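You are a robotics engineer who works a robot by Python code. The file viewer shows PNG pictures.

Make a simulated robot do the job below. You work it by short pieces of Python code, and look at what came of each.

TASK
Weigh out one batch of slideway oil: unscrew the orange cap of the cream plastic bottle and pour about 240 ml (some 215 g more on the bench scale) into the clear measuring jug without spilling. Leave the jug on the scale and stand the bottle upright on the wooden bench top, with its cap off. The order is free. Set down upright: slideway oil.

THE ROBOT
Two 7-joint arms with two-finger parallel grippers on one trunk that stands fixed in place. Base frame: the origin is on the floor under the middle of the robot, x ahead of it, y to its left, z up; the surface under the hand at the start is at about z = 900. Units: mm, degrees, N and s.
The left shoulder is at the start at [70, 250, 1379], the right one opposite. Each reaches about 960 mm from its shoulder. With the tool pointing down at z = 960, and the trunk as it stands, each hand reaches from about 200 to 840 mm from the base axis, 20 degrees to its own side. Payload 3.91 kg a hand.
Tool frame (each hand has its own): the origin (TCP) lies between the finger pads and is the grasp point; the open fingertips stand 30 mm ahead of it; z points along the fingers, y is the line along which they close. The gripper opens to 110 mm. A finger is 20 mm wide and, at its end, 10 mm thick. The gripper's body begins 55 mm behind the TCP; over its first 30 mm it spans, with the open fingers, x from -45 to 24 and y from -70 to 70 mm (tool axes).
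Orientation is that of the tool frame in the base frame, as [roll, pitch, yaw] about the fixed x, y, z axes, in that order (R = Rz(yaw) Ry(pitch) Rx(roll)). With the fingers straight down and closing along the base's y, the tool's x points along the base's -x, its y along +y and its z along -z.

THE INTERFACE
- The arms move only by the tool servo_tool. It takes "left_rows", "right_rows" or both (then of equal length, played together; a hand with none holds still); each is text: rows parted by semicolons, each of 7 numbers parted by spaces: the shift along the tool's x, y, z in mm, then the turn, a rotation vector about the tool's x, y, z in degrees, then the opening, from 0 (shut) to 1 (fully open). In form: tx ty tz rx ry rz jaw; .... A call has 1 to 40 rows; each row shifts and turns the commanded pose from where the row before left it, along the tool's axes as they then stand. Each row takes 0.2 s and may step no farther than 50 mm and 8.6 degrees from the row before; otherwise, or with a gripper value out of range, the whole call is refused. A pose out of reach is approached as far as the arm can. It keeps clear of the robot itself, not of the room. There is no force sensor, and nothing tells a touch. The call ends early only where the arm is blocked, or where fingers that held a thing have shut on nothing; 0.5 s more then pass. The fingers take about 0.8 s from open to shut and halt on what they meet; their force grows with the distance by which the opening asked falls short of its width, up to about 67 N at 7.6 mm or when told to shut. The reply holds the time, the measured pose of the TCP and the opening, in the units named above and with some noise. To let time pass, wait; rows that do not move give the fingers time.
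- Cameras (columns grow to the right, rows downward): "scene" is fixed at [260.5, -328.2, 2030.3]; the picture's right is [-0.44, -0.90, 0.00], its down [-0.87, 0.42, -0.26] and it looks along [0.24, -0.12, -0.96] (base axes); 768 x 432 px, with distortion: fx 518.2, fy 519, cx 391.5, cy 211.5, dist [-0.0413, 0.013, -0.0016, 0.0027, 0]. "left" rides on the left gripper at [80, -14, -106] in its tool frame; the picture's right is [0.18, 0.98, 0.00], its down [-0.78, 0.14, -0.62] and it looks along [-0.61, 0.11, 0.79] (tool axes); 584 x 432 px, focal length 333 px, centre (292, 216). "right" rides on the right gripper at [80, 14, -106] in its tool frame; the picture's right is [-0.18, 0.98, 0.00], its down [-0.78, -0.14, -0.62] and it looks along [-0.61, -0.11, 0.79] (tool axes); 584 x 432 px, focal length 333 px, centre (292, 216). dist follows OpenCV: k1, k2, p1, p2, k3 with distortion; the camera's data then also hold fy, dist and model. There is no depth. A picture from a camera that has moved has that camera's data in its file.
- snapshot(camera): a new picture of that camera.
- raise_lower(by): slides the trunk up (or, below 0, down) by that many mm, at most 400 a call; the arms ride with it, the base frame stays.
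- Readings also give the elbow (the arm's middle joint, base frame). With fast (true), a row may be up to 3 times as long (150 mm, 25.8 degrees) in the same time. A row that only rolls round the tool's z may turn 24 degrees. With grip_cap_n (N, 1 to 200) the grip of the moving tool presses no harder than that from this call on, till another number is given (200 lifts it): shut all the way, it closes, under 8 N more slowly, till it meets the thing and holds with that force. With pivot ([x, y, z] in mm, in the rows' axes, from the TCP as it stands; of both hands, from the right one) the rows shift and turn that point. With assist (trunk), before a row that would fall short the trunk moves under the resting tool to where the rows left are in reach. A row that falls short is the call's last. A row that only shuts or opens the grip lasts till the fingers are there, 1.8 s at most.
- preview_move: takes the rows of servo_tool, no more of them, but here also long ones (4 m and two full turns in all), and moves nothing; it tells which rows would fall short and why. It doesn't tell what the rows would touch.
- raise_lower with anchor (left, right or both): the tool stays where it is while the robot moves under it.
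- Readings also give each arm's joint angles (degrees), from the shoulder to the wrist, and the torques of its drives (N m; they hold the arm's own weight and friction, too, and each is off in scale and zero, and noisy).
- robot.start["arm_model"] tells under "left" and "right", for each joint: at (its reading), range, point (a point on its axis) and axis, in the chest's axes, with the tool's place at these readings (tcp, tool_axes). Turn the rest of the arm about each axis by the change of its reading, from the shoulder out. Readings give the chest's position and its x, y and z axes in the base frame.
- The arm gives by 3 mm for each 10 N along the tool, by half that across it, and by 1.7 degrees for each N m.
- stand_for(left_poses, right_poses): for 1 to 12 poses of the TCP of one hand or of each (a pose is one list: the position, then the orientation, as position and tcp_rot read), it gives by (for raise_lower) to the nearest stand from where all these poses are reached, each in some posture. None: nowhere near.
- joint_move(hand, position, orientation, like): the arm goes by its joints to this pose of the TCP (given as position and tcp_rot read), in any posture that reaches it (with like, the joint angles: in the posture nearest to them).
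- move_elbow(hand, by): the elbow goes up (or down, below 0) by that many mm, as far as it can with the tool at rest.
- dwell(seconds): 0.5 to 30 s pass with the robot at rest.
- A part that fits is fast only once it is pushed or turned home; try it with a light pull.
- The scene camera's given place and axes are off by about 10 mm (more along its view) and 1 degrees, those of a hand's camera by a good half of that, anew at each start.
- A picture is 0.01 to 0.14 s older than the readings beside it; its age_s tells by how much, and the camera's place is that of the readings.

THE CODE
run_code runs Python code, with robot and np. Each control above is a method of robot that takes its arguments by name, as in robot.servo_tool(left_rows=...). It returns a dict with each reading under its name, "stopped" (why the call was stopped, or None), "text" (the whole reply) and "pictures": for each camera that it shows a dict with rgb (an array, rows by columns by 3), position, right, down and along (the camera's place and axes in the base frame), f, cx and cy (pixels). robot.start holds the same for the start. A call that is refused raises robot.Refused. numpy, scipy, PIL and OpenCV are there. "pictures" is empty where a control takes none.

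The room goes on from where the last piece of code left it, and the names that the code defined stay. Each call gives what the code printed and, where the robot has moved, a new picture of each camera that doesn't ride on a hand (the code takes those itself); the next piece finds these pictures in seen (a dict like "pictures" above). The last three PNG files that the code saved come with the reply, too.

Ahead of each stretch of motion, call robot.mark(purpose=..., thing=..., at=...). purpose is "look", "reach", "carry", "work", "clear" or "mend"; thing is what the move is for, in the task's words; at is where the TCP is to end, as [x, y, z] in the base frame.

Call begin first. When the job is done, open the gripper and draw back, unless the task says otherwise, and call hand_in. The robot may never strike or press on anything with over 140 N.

Request:
begin()

```text
The code runs in /workdir/runs/start0.
clock: 0.0
left_position: [497.8, -67.0, 1297.6]
left_tcp_rot: [179.9, -0.1, -179.9]
left_opening: 110.1
left_joint angles: [92.3, 9.0, -76.0, 97.6, -85.9, 103.8, -90.6]
left_joint torques: [23.41, -0.49, 9.17, -0.34, 0.36, 0.22, 0.16]
left_elbow: [467.3, 293.4, 1398.9]
right_position: [208.4, -661.3, 1367.5]
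right_tcp_rot: [179.9, -0.1, -180.0]
right_opening: 110.2
right_joint angles: [115.4, 12.8, 73.4, 111.6, 63.4, 90.2, 52.0]
right_joint torques: [16.29, -5.27, -10.02, -4.02, 0.07, -0.08, 0.0]
right_elbow: [416.3, -358.2, 1548.9]
trunk travel left (down, up): [-814.0, 126.0]
chest position: [5.6, -2.4, 1378.4]
chest axes: [[1.0, 0.0004, -0.0037], [-0.0004, 1.0, 0.0015], [0.0037, -0.0015, 1.0]]
at 0 s; pictures: scene
```

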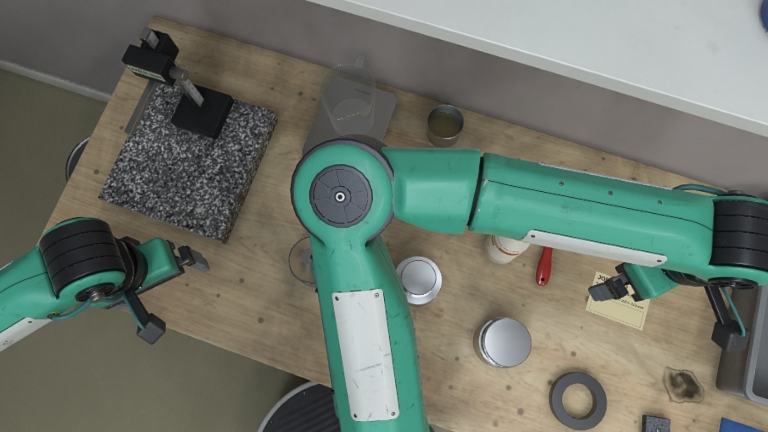

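```python
from PIL import Image
import cv2, json
print(robot.start.keys())
print(robot.start['arm_model'])
P={}
for c in ['scene','left','right']:
    r=robot.snapshot(camera=c)
    p=r['pictures'][c]; P[c]=p
    print({k:v for k,v in p.items() if k!='rgb'})
    Image.fromarray(p['rgb']).resize((p['rgb'].shape[1]*2,p['rgb'].shape[0]*2),Image.LANCZOS).save(c+'.png')
print(r['text'])
```

```text
dict_keys(['stopped', 'text', 'clock', 'left_position', 'left_tcp_rot', 'left_opening', 'left_joint angles', 'left_joint torques', 'left_elbow', 'right_position', 'right_tcp_rot', 'right_opening', 'right_joint angles', 'right_joint torques', 'right_elbow', 'trunk travel left (down, up)', 'chest position', 'chest axes', 'pictures', 'arm_model'])
{'left': {'at': [92.35, 9.03, -76.05, 97.59, -85.85, 103.84, -90.64], 'range': [[-66.0, 170.0], [-23.0, 147.0], [-147.0, 147.0], [2.0, 144.0], [-164.0, 164.0], [-115.0, 115.0], [-172.0, 172.0]], 'point': [[64.9, 176.5, 0.3], [64.9, 252.1, 0.2], [183.2, 270.9, 5.5], [462.3, 295.7, 22.7], [483.4, 181.4, 52.8], [485.9, -62.7, 113.5], [486.3, -62.9, 58.5]], 'axis': [[0.0, -1.0, 0.0015], [-0.0447, 0.0015, 0.999], [-0.9866, -0.157, -0.0439], [0.0812, -0.2396, -0.9675], [-0.0099, 0.9704, -0.2411], [0.9999, 0.0118, 0.0063], [-0.0063, 0.002, 1.0]], 'slides': [False, False, False, False, False, False, False], 'tcp': [487.1, -63.1, -76.5], 'tool_axes': [[-1.0, -0.0006, -0.0063], [-0.0005, 1.0, -0.002], [0.0063, -0.002, -1.0]]}, 'right': {'at': [115.39, 12.78, 73.38, 111.58, 63.37, 90.19, 51.96], 'range': [[-66.0, 170.0], [-23.0, 147.0], [-147.0, 147.0], [2.0, 144.0], [-164.0, 164.0], [-115.0, 115.0], [-172.0, 172.0]], 'point': [[64.9, -172.3, 0.8], [64.9, -247.9, 1.0], [170.4, -274.4, 51.6], [410.3, -354.9, 173.0], [351.4, -459.1, 182.2], [196.4, -657.2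, 182.4], [196.7, -657.3, 127.4]], 'axis': [[0.0, -1.0, 0.0015], [0.4321, -0.0014, -0.9018], [0.8794, -0.2206, 0.4218], [0.357, -0.2803, -0.8911], [-0.6162, -0.7876, 0.0009], [0.7876, -0.6162, 0.0063], [0.0065, -0.0019, -1.0]], 'slides': [False, False, False, False, False, False, False], 'tcp': [197.6, -657.6, -7.6], 'tool_axes': [[-1.0, 0.0, -0.0065], [0.0, 1.0, -0.0019], [0.0065, -0.0019, -1.0]]}}
{'position': array([ 260.5, -328.2, 2030.3]), 'right': array([-0.4383, -0.8988,  0.    ]), 'down': array([-0.8669,  0.4227, -0.2644]), 'along': array([ 0.2377, -0.1159, -0.9644]), 'f': 518.2, 'cx': 391.5, 'cy': 211.5, 'fy': 519.0, 'dist': array([-0.0413,  0.013 , -0.0016,  0.0027,  0.    ]), 'model': 'radial', 'age_s': 0.063}
{'position': array([ 418.6,  -79.7, 1405.3]), 'right': array([-1.786e-01,  9.839e-01,  5.000e-04]), 'down': array([0.7762, 0.1406, 0.6146]), 'along': array([ 0.6047,  0.1103, -0.7888]), 'f': 332.6, 'cx': 292.0, 'cy': 216.0, 'age_s': 0.016}
{'position': array([ 127.8, -649.2, 1473.9]), 'right': array([0.1781, 0.984 , 0.002 ]), 'down': array([ 0.7754, -0.1416,  0.6153]), 'along': array([ 0.6057, -0.1081, -0.7883]), 'f': 332.6, 'cx': 292.0, 'cy': 216.0, 'age_s': 0.02}
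taken
at 0 s; pictures: scene.png, left.png, right.png
```

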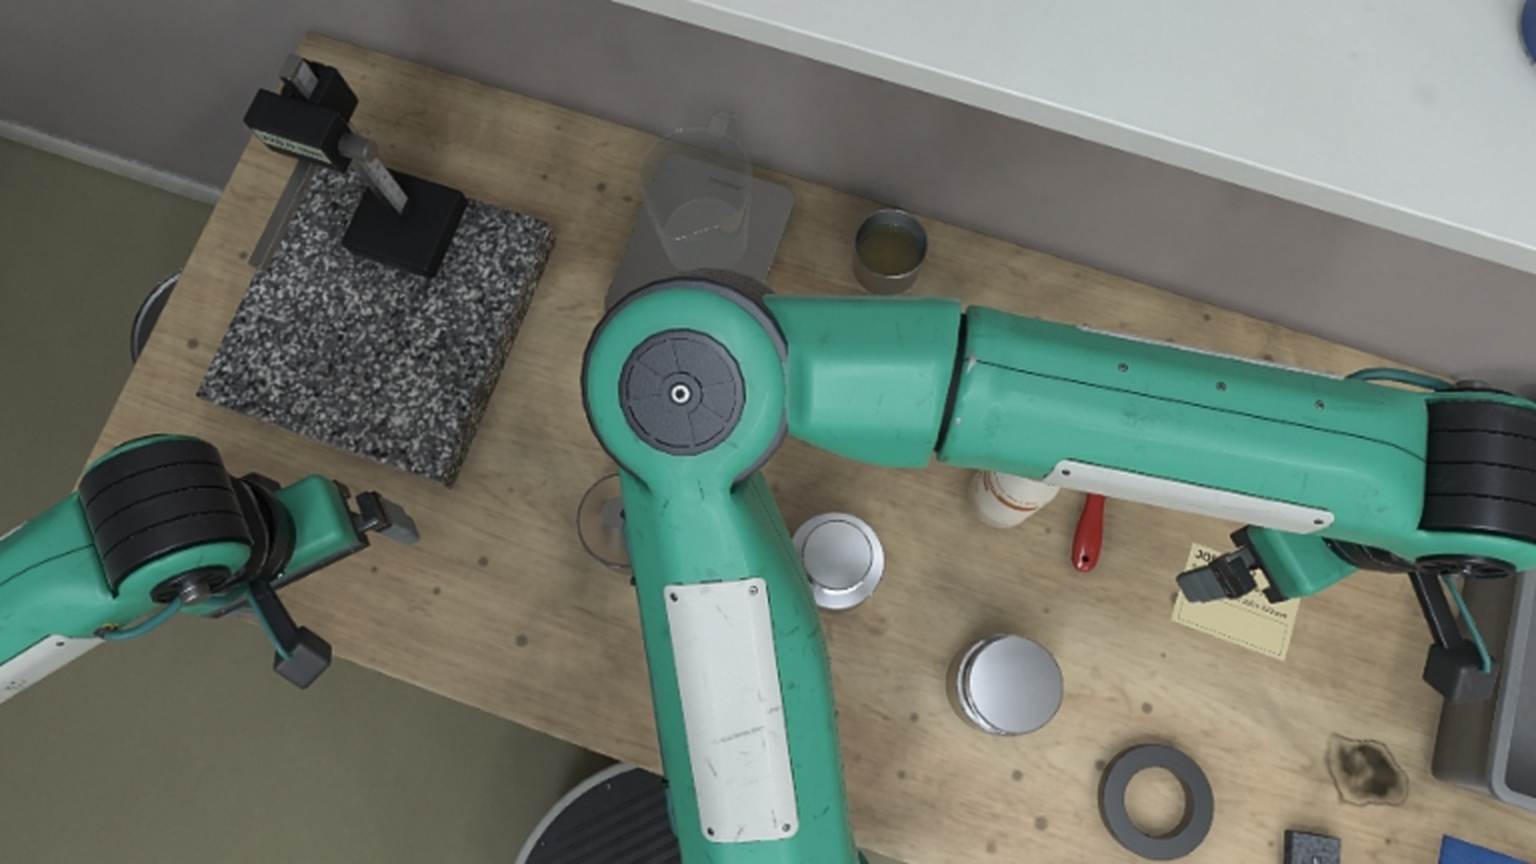

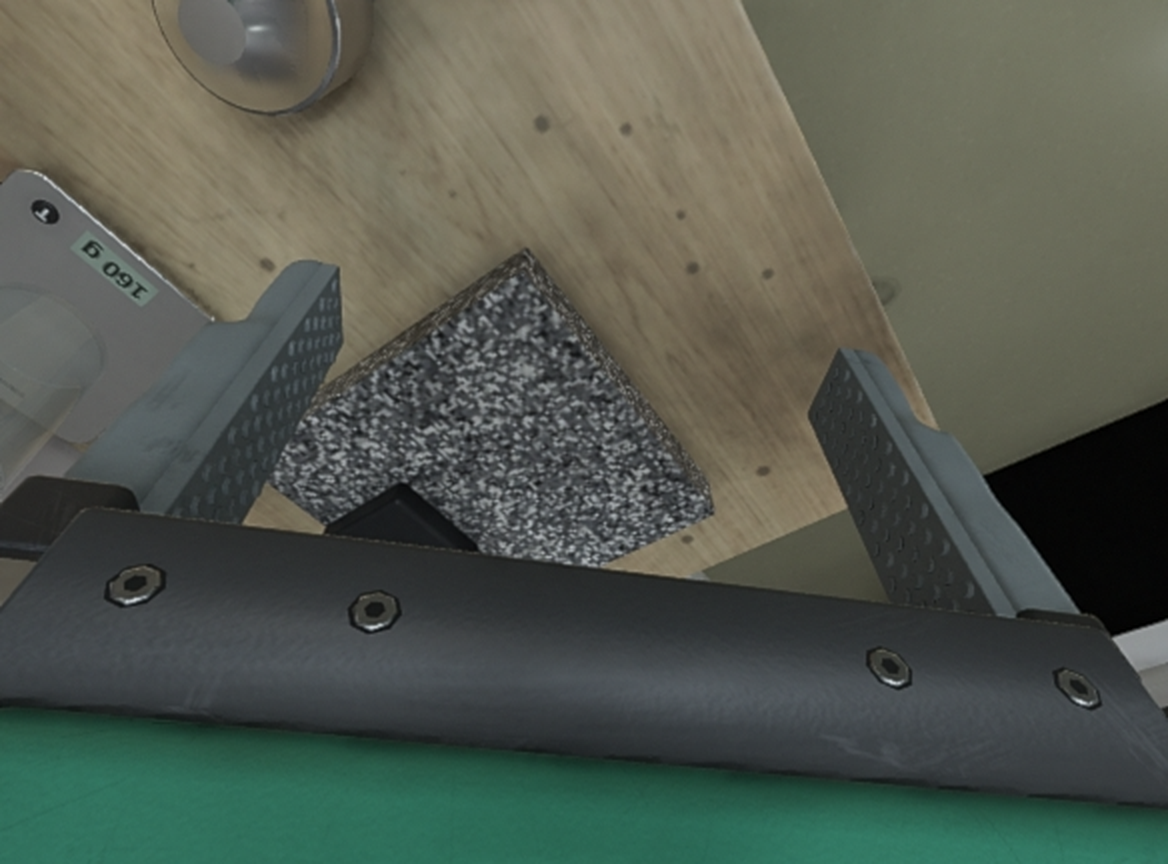

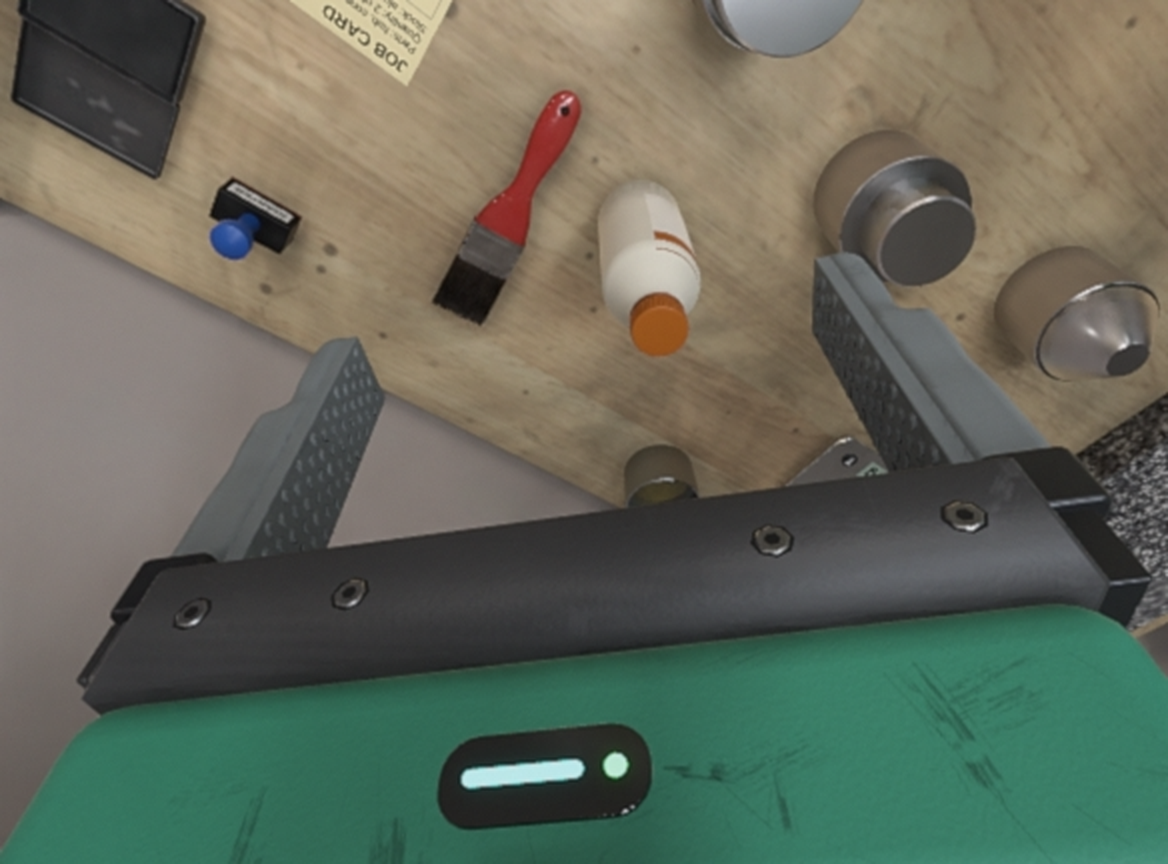

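```python
from scipy.spatial.transform import Rotation as Rot, Slerp
np.set_printoptions(precision=1,suppress=True,linewidth=160)
def ray(p,u,v):
    if 'dist' in p and p['dist'] is not None:
        K=np.array([[p['f'],0,p['cx']],[0,p.get('fy',p['f']),p['cy']],[0,0,1]])
        x,y=cv2.undistortPoints(np.array([[[u,v]]],float),K,np.array(p['dist']))[0,0]
    else:
        x=(u-p['cx'])/p['f'];y=(v-p['cy'])/p['f']
    d=p['along']+x*p['right']+y*p['down']
    return np.array(p['position'],float),d/np.linalg.norm(d)
def onz(p,u,v,z):
    o,d=ray(p,u,v); return o+d*(z-o[2])/d[2]
def proj(p,X):
    X=np.atleast_2d(np.array(X,float))-p['position']
    c=np.stack([X@p['right'],X@p['down'],X@p['along']],1)
    K=np.array([[p['f'],0,p['cx']],[0,p.get('fy',p['f']),p['cy']],[0,0,1]])
    d=np.array(p['dist']) if 'dist' in p else np.zeros(5)
    return cv2.projectPoints(c,np.zeros(3),np.zeros(3),K,d)[0][:,0]
def tri(obs):
    A=np.zeros((3,3));b=np.zeros(3)
    rs=[ray(*o) for o in obs]
    for o,d in rs:
        M=np.eye(3)-np.outer(d,d);A+=M;b+=M@o
    X=np.linalg.solve(A,b)
    return X,[round(float(np.linalg.norm(np.cross(X-o,d))),1) for o,d in rs]
def crop(p,x0,y0,x1,y1,s,name,grid=20):
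    im=Image.fromarray(p['rgb'] if isinstance(p,dict) else p).crop((x0,y0,x1,y1)).resize(((x1-x0)*s,(y1-y0)*s),Image.BICUBIC)
    a=np.array(im)
    if grid:
        for x in range((x0//grid+1)*grid,x1,grid):
            X=int((x-x0+.5)*s); cv2.line(a,(X,0),(X,8),(255,255,0),1); cv2.putText(a,str(x),(X-12,20),0,0.4,(255,255,0),1)
        for y in range((y0//grid+1)*grid,y1,grid):
            Y=int((y-y0+.5)*s); cv2.line(a,(0,Y),(8,Y),(255,255,0),1); cv2.putText(a,str(y),(10,Y+4),0,0.4,(255,255,0),1)
    Image.fromarray(a).save(name)
S,L,R=P['scene'],P['left'],P['right']
P0=dict(P)
print('brush hole',tri([(S,1084/2,560/2),(R,565/2,110/2)]))
print('granite corner',tri([(S,451/2,487/2),(L,527/2,248/2)]))
print('knot1',tri([(S,521/2,640/2),(L,542/2,123/2)]), onz(S,521/2,640/2,900),onz(S,483/2,561/2,900),onz(S,436/2,591/2,900),onz(L,542/2,123/2,900),onz(L,626/2,129/2,900))
print('knot',tri([(S,483/2,561/2),(L,542/2,123/2)]),tri([(S,436/2,591/2),(L,626/2,129/2)]))
print('T',tri([(L,45/2,211/2),(R,850/2,460/2)]))
print('bottle base',onz(R,640/2,215/2,900),onz(S,1003/2,497/2,900))
for z in [1050,1070,1090,1110]: print('cap',onz(R,659/2,328/2,z))
crop(S,280,30,480,180,6,'a.png');crop(R,260,60,400,200,7,'b.png');crop(L,0,60,160,260,5,'c.png')
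```

```text
brush hole (array([ 251.1, -688.3,  899.4]), [5.3, 5.3])
granite corner (array([651.5, -87.4, 852.8]), [0.6, 0.6])
knot1 (array([ 478. , -101.2,  967.9]), [45.8, 45.8]) [ 445.3 -104.3  900. ] [542.4 -99.  900. ] [534.4 -40.1 900. ] [538.7 -87.8 900. ] [532.  -28.5 900. ]
knot (array([553. , -88.7, 849.2]), [2.1, 2.1]) (array([550.5, -21.1, 826. ]), [1.8, 1.8])
T (array([ 659.3, -442.5,  909.6]), [4.4, 4.4])
bottle base [ 341.2 -637.1  900. ] [ 355.5 -646.1  900. ]
cap [ 369.7 -637.2 1050. ]
cap [ 358.3 -637.8 1070. ]
cap [ 346.8 -638.4 1090. ]
cap [ 335.4 -638.9 1110. ]
at 0 s; pictures: a.png, b.png, c.png
```

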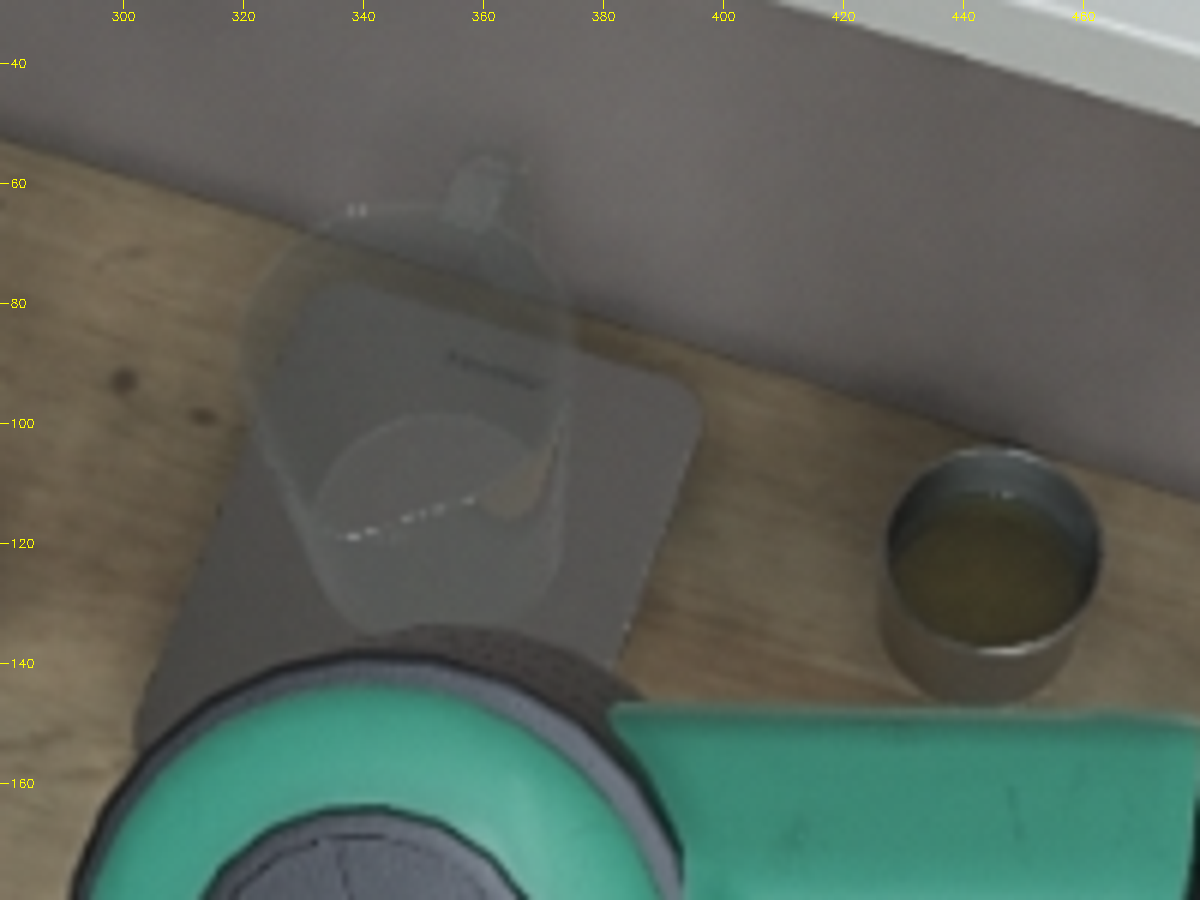

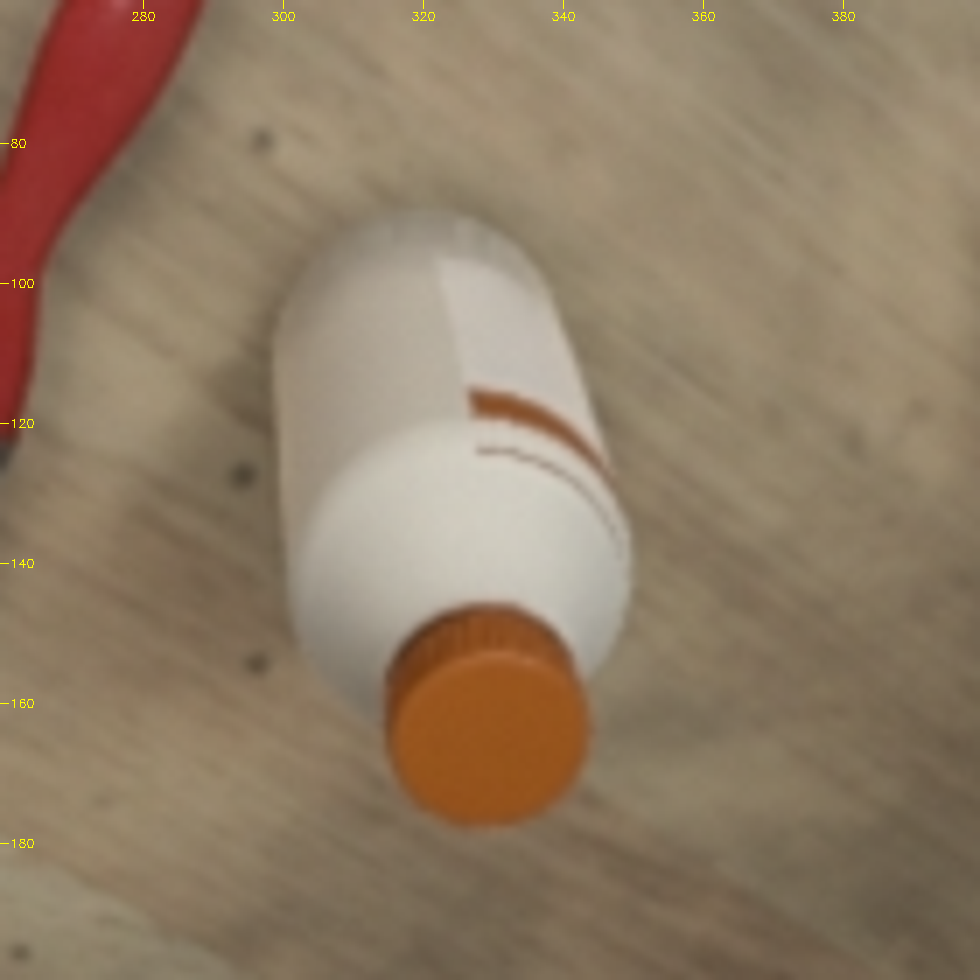

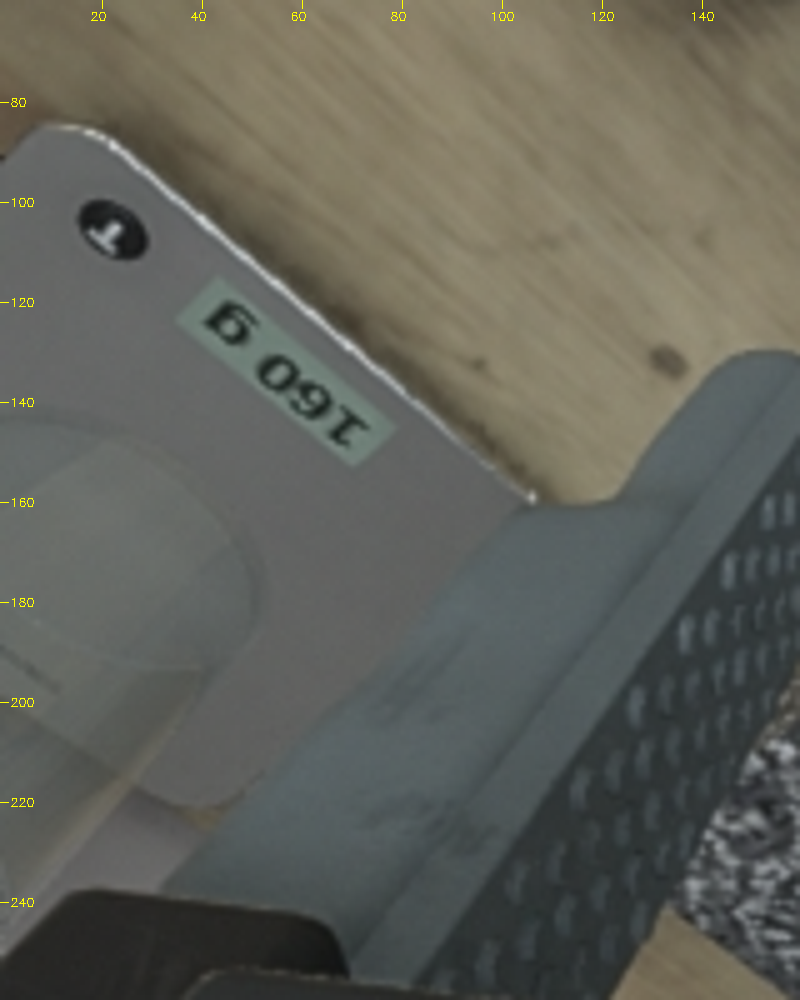

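```python
def ortho(p,z,xr=(0,1000),yr=(-1100,300),s=1.0):
    xs=np.arange(xr[1],xr[0],-1/s); ys=np.arange(yr[1],yr[0],-1/s)
    Y,X=np.meshgrid(ys,xs)
    pts=np.stack([X.ravel(),Y.ravel(),np.full(X.size,z)],1)
    uv=proj(p,pts); fr=((pts-p['position'])@p['along'])>10
    uv[~fr]=-100
    uv=uv.reshape(X.shape+(2,)).astype(np.float32)
    a=cv2.remap(p['rgb'],uv[...,0],uv[...,1],cv2.INTER_CUBIC)
    for x in range(int(np.ceil(xr[0]/100))*100,xr[1],100):
        r=int((xr[1]-x)*s); cv2.line(a,(0,r),(a.shape[1],r),(255,255,0),1); cv2.putText(a,str(x),(2,r-2),0,0.45,(255,255,0),1)
    for y in range(int(np.ceil(yr[0]/100))*100,yr[1],100):
        c=int((yr[1]-y)*s); cv2.line(a,(c,0),(c,a.shape[0]),(255,255,0),1); cv2.putText(a,str(y),(c+2,12),0,0.45,(255,255,0),1)
    return a
for n,p in zip('abc',(S,R,L)): Image.fromarray(ortho(p,900,xr=(-100,1100))).save(n+'.png')
```

```text
at 0 s; pictures: a.png, b.png, c.png
```

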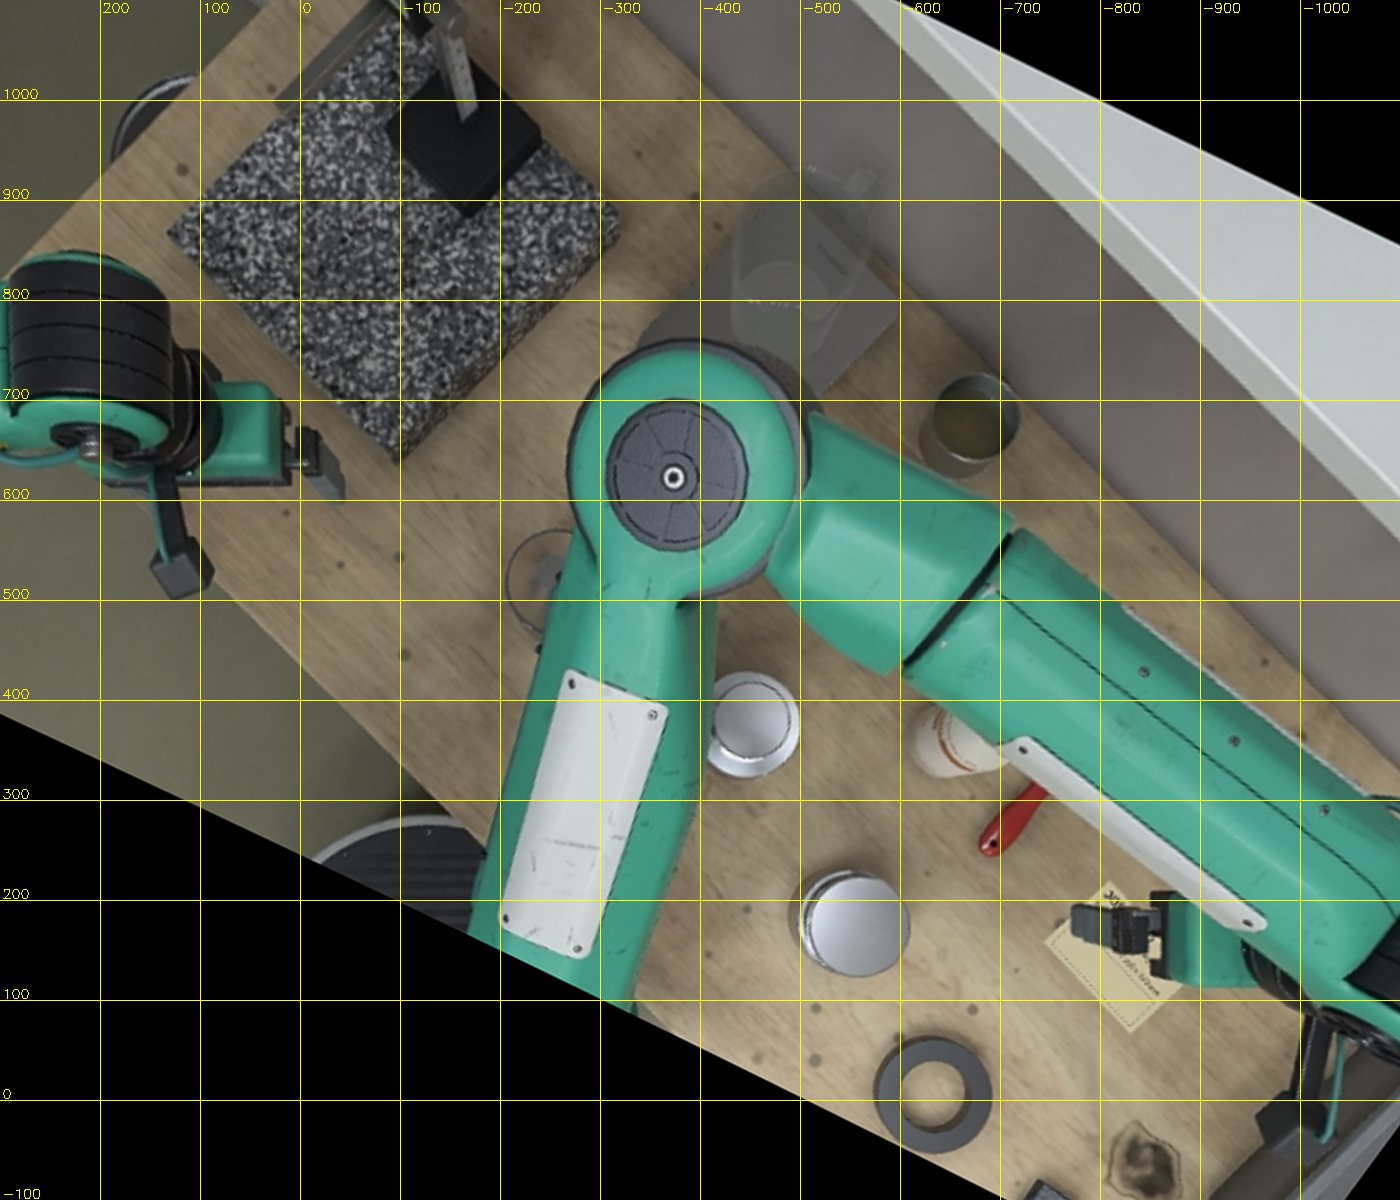

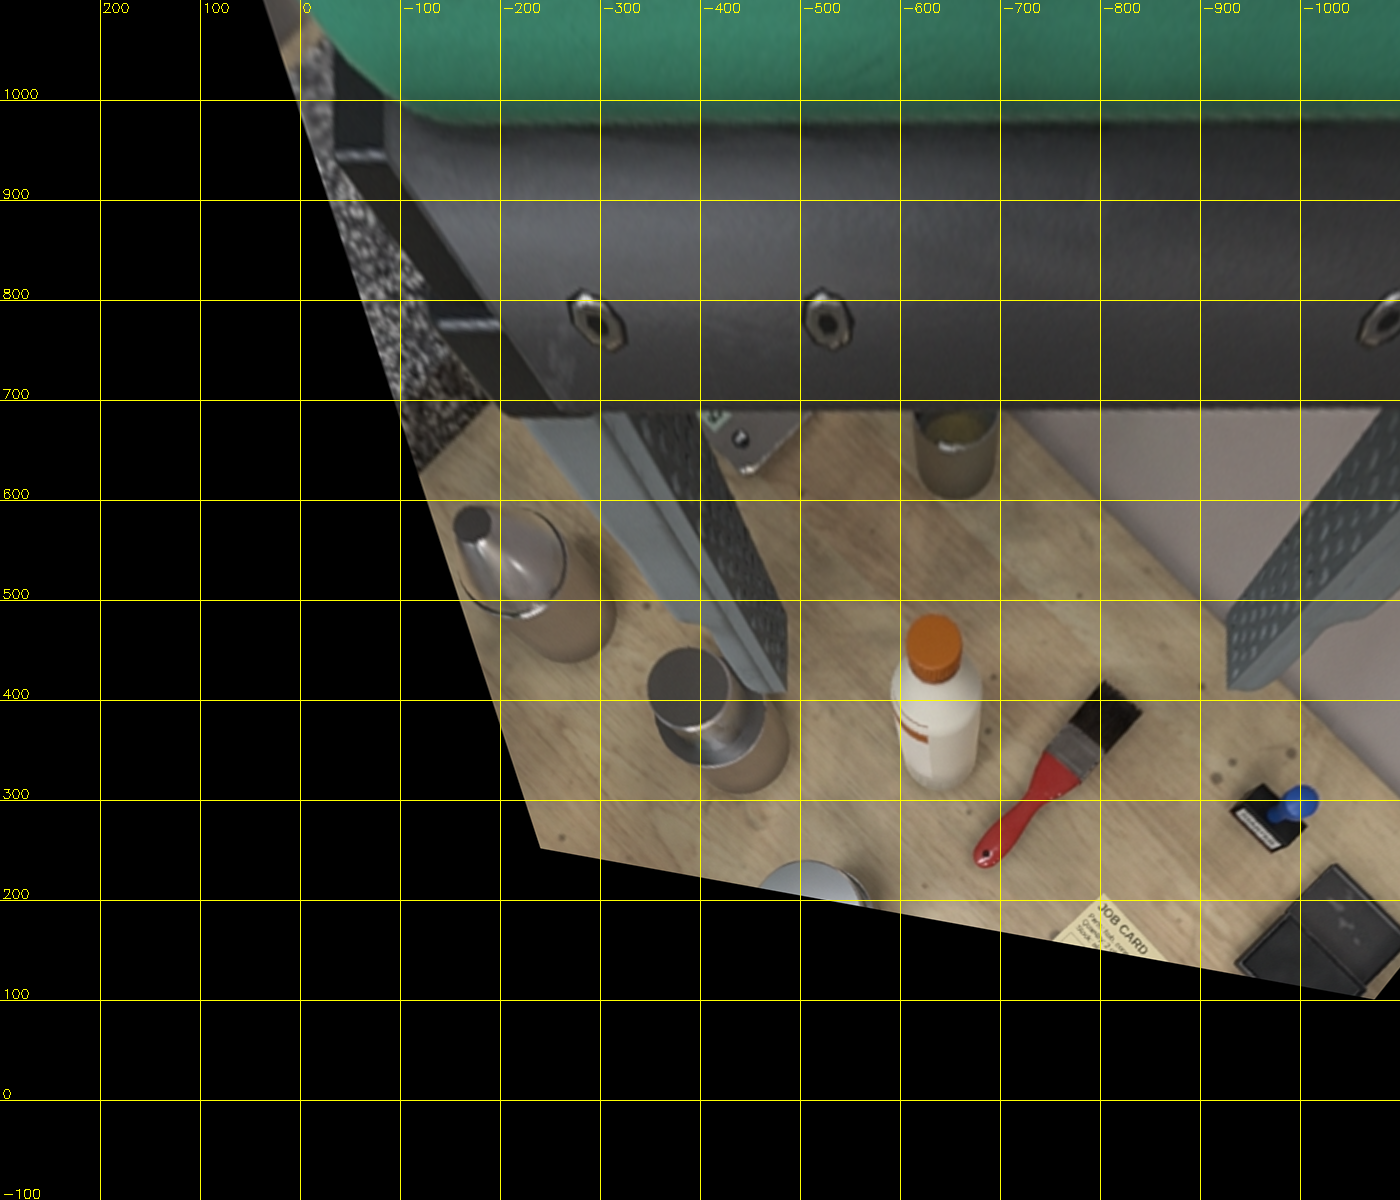

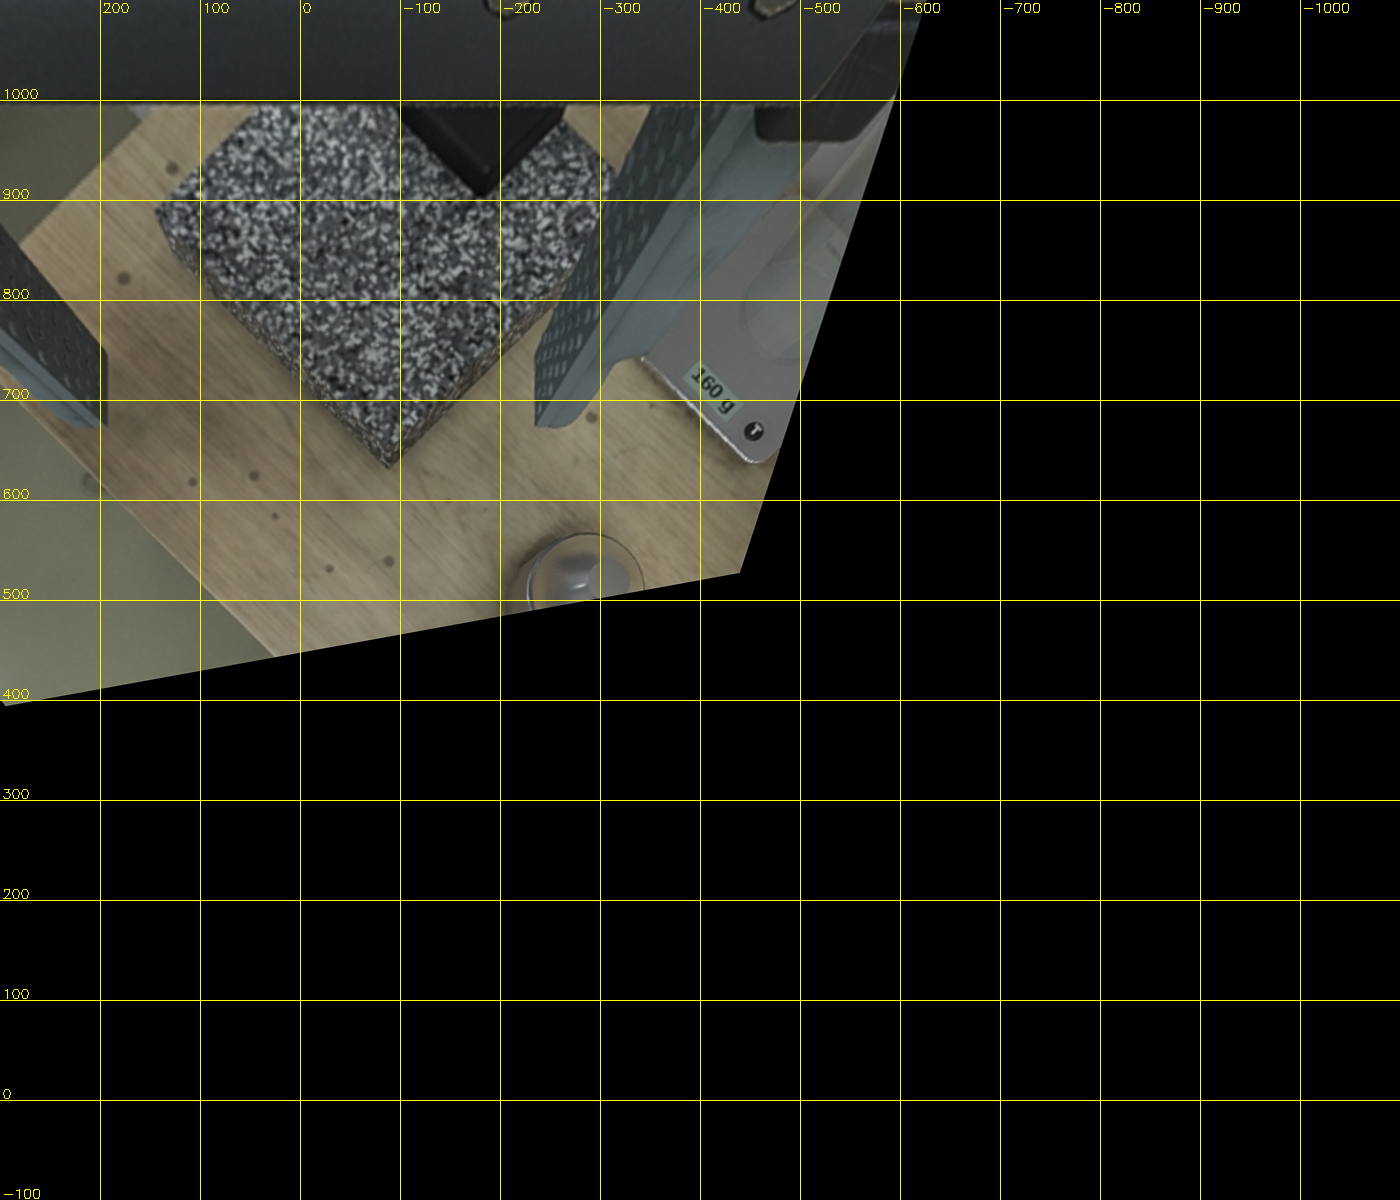

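```python
for uv in [(0,70),(105,101)]: X=onz(S,*uv,0); print('skirt',X,X[0]-X[1])
for uv in [(307,0),(767,148),(767,0)]: X=onz(S,*uv,900); print('shelf',X,X[0]-X[1])
for uv in [(155,15),(460,108)]: X=onz(S,*uv,900); print('bench back',X,X[0]-X[1])
print('step top',tri([(S,838/2,555/2),(R,926/2,240/2)]))
print('cone top',tri([(L,212/2,27/2),(R,1128/2,358/2)]))
crop(R,380,40,584,210,6,'a.png');crop(S,380,220,560,380,6,'b.png')
AM=robot.start['arm_model']
def fk(hand,q,chest=None,allp=False):
    m=AM[hand]; Rm=np.eye(3); t=np.zeros(3); pts=[]
    for i in range(7):
        p=np.array(m['point'][i]);a=np.array(m['axis'][i]);a=a/np.linalg.norm(a)
        pts.append(Rm@p+t)
        Ri=cv2.Rodrigues(a*np.radians(q[i]-m['at'][i]))[0]
        t=Rm@(p-Ri@p)+t; Rm=Rm@Ri
    cp=np.array(robot.start['chest position']) if chest is None else np.array(chest); CA=np.array(robot.start['chest axes']).T
    pos=CA@(Rm@np.array(m['tcp'])+t)+cp; Rt=CA@Rm@np.array(m['tool_axes']).T
    if allp: return pos,Rt,[CA@p+cp for p in pts]
    return pos,Rt
for h in ['left','right']: print(fk(h,robot.start[h+'_joint angles'],allp=True)); print(fk(h,[0,0,0,2,0,0,0]))
r=robot.preview_move(right_rows='0 0 50 0 0 0 1')
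print(r)
```

```text
skirt [2129.2  731.2    0. ] 1398.0398494060971
skirt [1762.6  340.     0. ] 1422.56621813305
shelf [1139.2 -514.6  900. ] 1653.8619880636788
shelf [  288.3 -1332.    900. ] 1620.3173389094925
shelf [  622.5 -1586.5   900. ] 2209.052499355315
bench back [1273.8 -146.   900. ] 1419.8567476745193
bench back [ 697.8 -723.7  900. ] 1421.586981152729
step top (array([ 363.2, -438.1, 1003.8]), [5.3, 5.3])
cone top (array([ 495.7, -258.9, 1005.1]), [2.9, 2.9])
(array([ 492.3,  -65.6, 1300. ]), array([[-1., -0.,  0.],
       [-0.,  1., -0.],
       [-0., -0., -1.]]), [array([  70.4,  174.1, 1378.7]), array([  70.4,  249.7, 1378.7]), array([ 188.7,  268.5, 1383.5]), array([ 467.9,  293.2, 1399.5]), array([ 489.1,  178.9, 1429.4]), array([ 491.8,  -65.2, 1490. ]), array([ 492. ,  -65.4, 1435. ])])
(array([ 89.7, 249.6, 418.5]), array([[-1., -0.,  0.],
       [-0.,  1., -0.],
       [-0., -0., -1.]]))
(array([ 203.4, -659.9, 1368.9]), array([[-1.,  0.,  0.],
       [ 0.,  1., -0.],
       [-0., -0., -1.]]), [array([  70.6, -174.7, 1378.7]), array([  70.6, -250.3, 1378.8]), array([ 176.3, -276.9, 1429. ]), array([ 416.6, -357.5, 1549.4]), array([ 357.7, -461.7, 1558.6]), array([ 202.7, -659.8, 1558.9]), array([ 202.9, -659.8, 1503.9])])
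(array([  90.4, -250.4,  418.5]), array([[-1., -0.,  0.],
       [-0.,  1., -0.],
       [-0., -0., -1.]]))
{'stopped': None, 'text': 'every row is in reach', 'every row is in reach': '', 'pictures': {}}
at 0 s; pictures: scene, a.png, b.png
```

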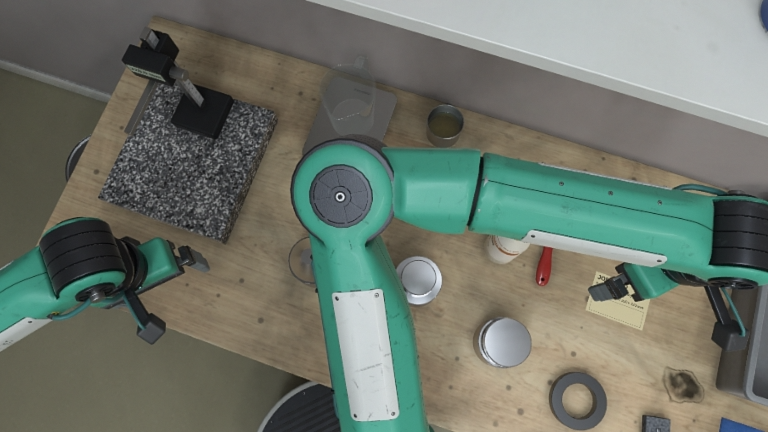

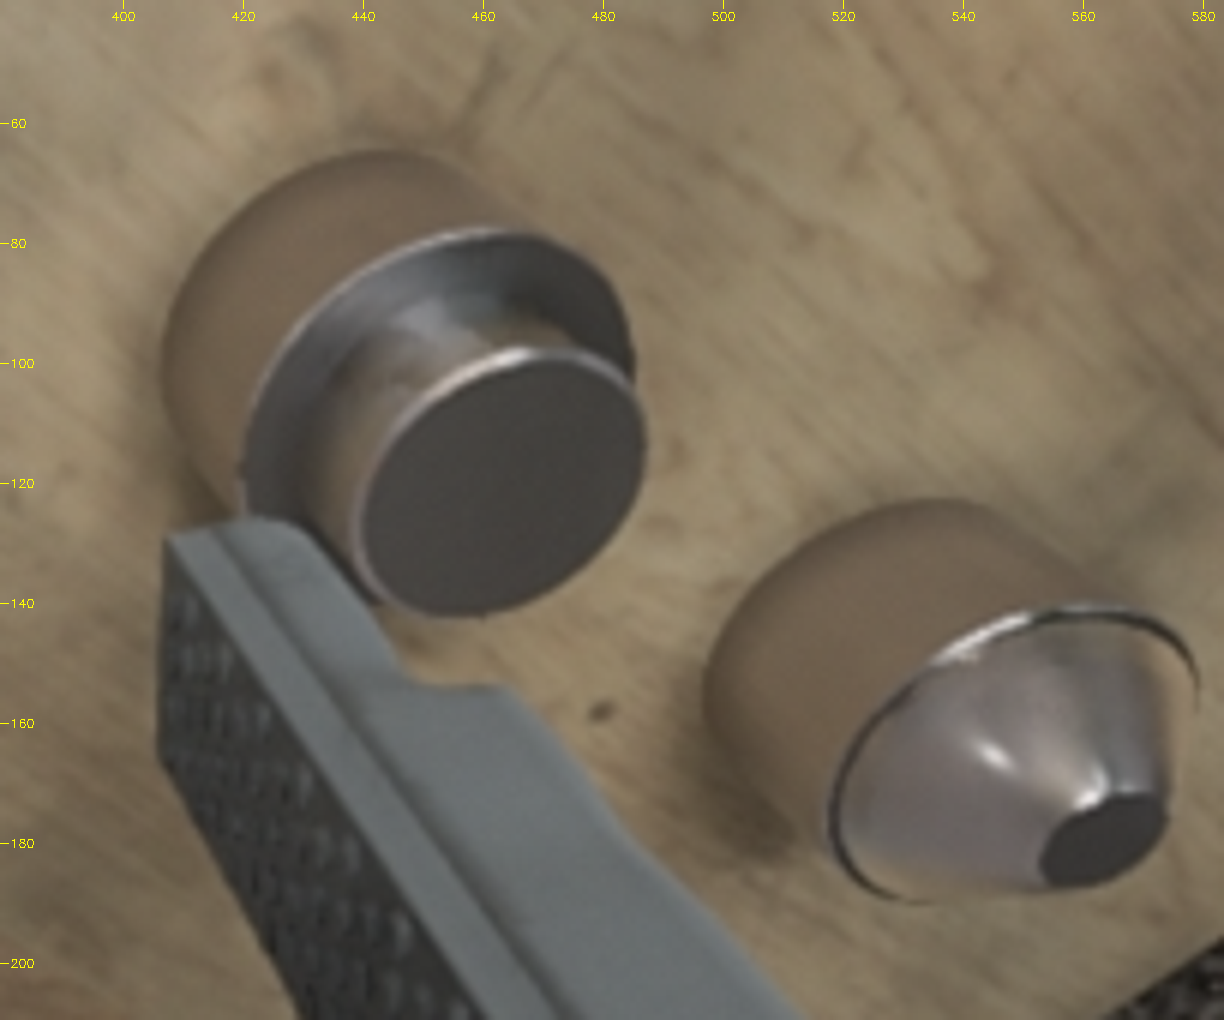

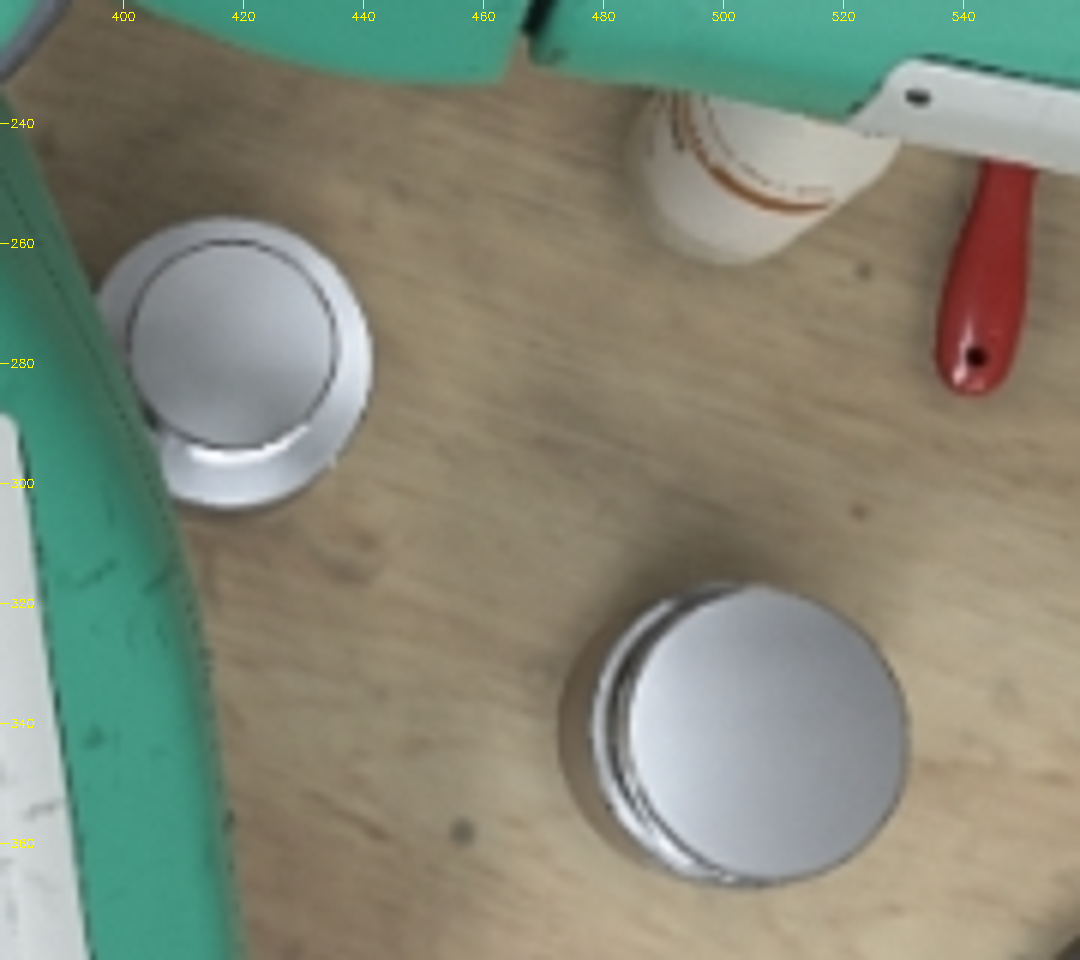

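```python
from scipy.optimize import least_squares
def Rz(a): return Rot.from_euler('z',a,degrees=True).as_matrix()
def Rax(ax,a): ax=np.array(ax,float); return Rot.from_rotvec(ax/np.linalg.norm(ax)*np.radians(a)).as_matrix()
def side(az,pitch,roll=0):
    p=np.radians(pitch)
    z=np.array([np.cos(p),0,-np.sin(p)]); x=np.array([np.sin(p),0,np.cos(p)]); y=np.cross(z,x)
    return Rz(az)@Rax([1,0,0],roll)@np.stack([x,y,z],1)
def rpy(Rm): return Rot.from_matrix(Rm).as_euler('xyz',degrees=True)
def Rof(e): return Rot.from_euler('xyz',e,degrees=True).as_matrix()
def ik(hand,pos,Rm,q0,chest=None,w=0.02):
    lo,hi=np.array(AM[hand]['range']).T
    def f(q):
        p,Rt=fk(hand,q,chest)
        return np.r_[p-pos,Rot.from_matrix(Rm.T@Rt).as_rotvec()*300,w*(q-q0)]
    s=least_squares(f,np.clip(q0,lo+1e-3,hi-1e-3),bounds=(lo,hi))
    return s.x,np.linalg.norm(s.fun[:6])
def interp(p0,R0,p1,R1,n):
    sl=Slerp([0,1],Rot.from_matrix([R0,R1]))
    return [(np.array(p0)+(np.array(p1)-np.array(p0))*t,sl(t).as_matrix()) for t in np.linspace(0,1,n+1)[1:]]
def simpath(hand,q,keys,chest=None,n=8):
    p,Rm=fk(hand,q,chest); Rm=Rot.from_matrix(Rm).as_matrix()
    for name,p1,R1 in keys:
        me=0;m6=999
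        for pp,RR in interp(p,Rm,p1,R1,n):
            q,e=ik(hand,pp,RR,np.array(q),chest); me=max(me,e); m6=min(m6,abs(q[5]))
        pts=fk(hand,q,chest,True)[2]
        print(f'{name:8s}',q,'err %.1f min|q6| %.0f'%(me,m6),'elbow',pts[3],'wrist',pts[5])
        p,Rm=np.array(p1,float),R1
    return q
B=np.array([347,-640.])
for az,pt in [(-63,25),(5,20)]:
    G=side(az,pt); g=np.r_[B,990]-G[:,2]*8
    keys=[('pre',g-G[:,2]*70+[0,0,50],G),('grasp',g,G),('lift',g+[0,0,140],G),('uncap',[500,-300,1130],side(30,pt)),('jug',[700,-560,1080],side(-45,pt)),('pour',[715,-550,1100],side(-45,pt,-95))]
    simpath('right',robot.start['right_joint angles'],keys);print()
```

```text
pre      [ -6.7 -15.8  49.4 135.6 164.   54.8   9.8] err 0.0 min|q6| 55 elbow [  38.5 -156.1  990.8] wrist [ 236.7 -423.6 1153.2]
grasp    [ -5.3 -10.1  51.2 118.5 163.9  43.5  14.6] err 0.0 min|q6| 44 elbow [  46.5 -195.5  982.7] wrist [ 265.5 -480.1 1073.7]
lift     [ -5.9   4.3  44.5 133.  164.   70.4  20.4] err 8.0 min|q6| 47 elbow [  43.7 -294.6  981.6] wrist [ 271.6 -474.9 1211.3]
uncap    [-66.  101.3  30.4 131.5 153.4  23.7 106.7] err 25.4 min|q6| 24 elbow [ 158.3 -640.5 1398.6] wrist [ 350.9 -386.2 1210.3]
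jug      [-66.  132.8   4.3  90.3 164.   45.8 172. ] err 127.0 min|q6| 31 elbow [ 328.1 -542.6 1471.3] wrist [ 507.9 -537.1 1147.4]
pour     [-66.  116.5  21.5 102.9 164.   82.9  43. ] err 240.0 min|q6| 37 elbow [ 247.6 -604.7 1436.9] wrist [ 469.  -488.3 1163.6]

pre      [170.   69.8 100.6 112.7  93.3  70.6 172. ] err 31.9 min|q6| 71 elbow [  95.  -632.5 1495.6] wrist [  94.9 -634.  1125.2]
grasp    [170.   81.3 112.2 102.9  93.7  58.2 172. ] err 30.0 min|q6| 58 elbow [  85.5 -648.4 1419.2] wrist [ 161.5 -637.7 1056.8]
lift     [170.   61.2 110.4 118.8 100.6  63.1 172. ] err 42.1 min|q6| 59 elbow [ 108.1 -609.9 1550.8] wrist [ 161.7 -619.4 1184.4]
uncap    [170.   90.5 147.  133.  120.2  24.5 125.8] err 57.9 min|q6| 24 elbow [  84.7 -650.1 1361.6] wrist [ 292.8 -410.9 1169.9]
jug      [170.   89.8 147.  112.7 151.9  55.  132.6] err 222.5 min|q6| 30 elbow [  85.6 -650.2 1366.8] wrist [ 340.7 -526.5 1128.3]
pour     [170.  102.2 147.  112.9 137.7  80.   28. ] err 276.6 min|q6| 58 elbow [  70.7 -638.9 1282.2] wrist [ 331.  -476.3 1074.7]
at 0 s; pictures: none, as the robot has not moved
```

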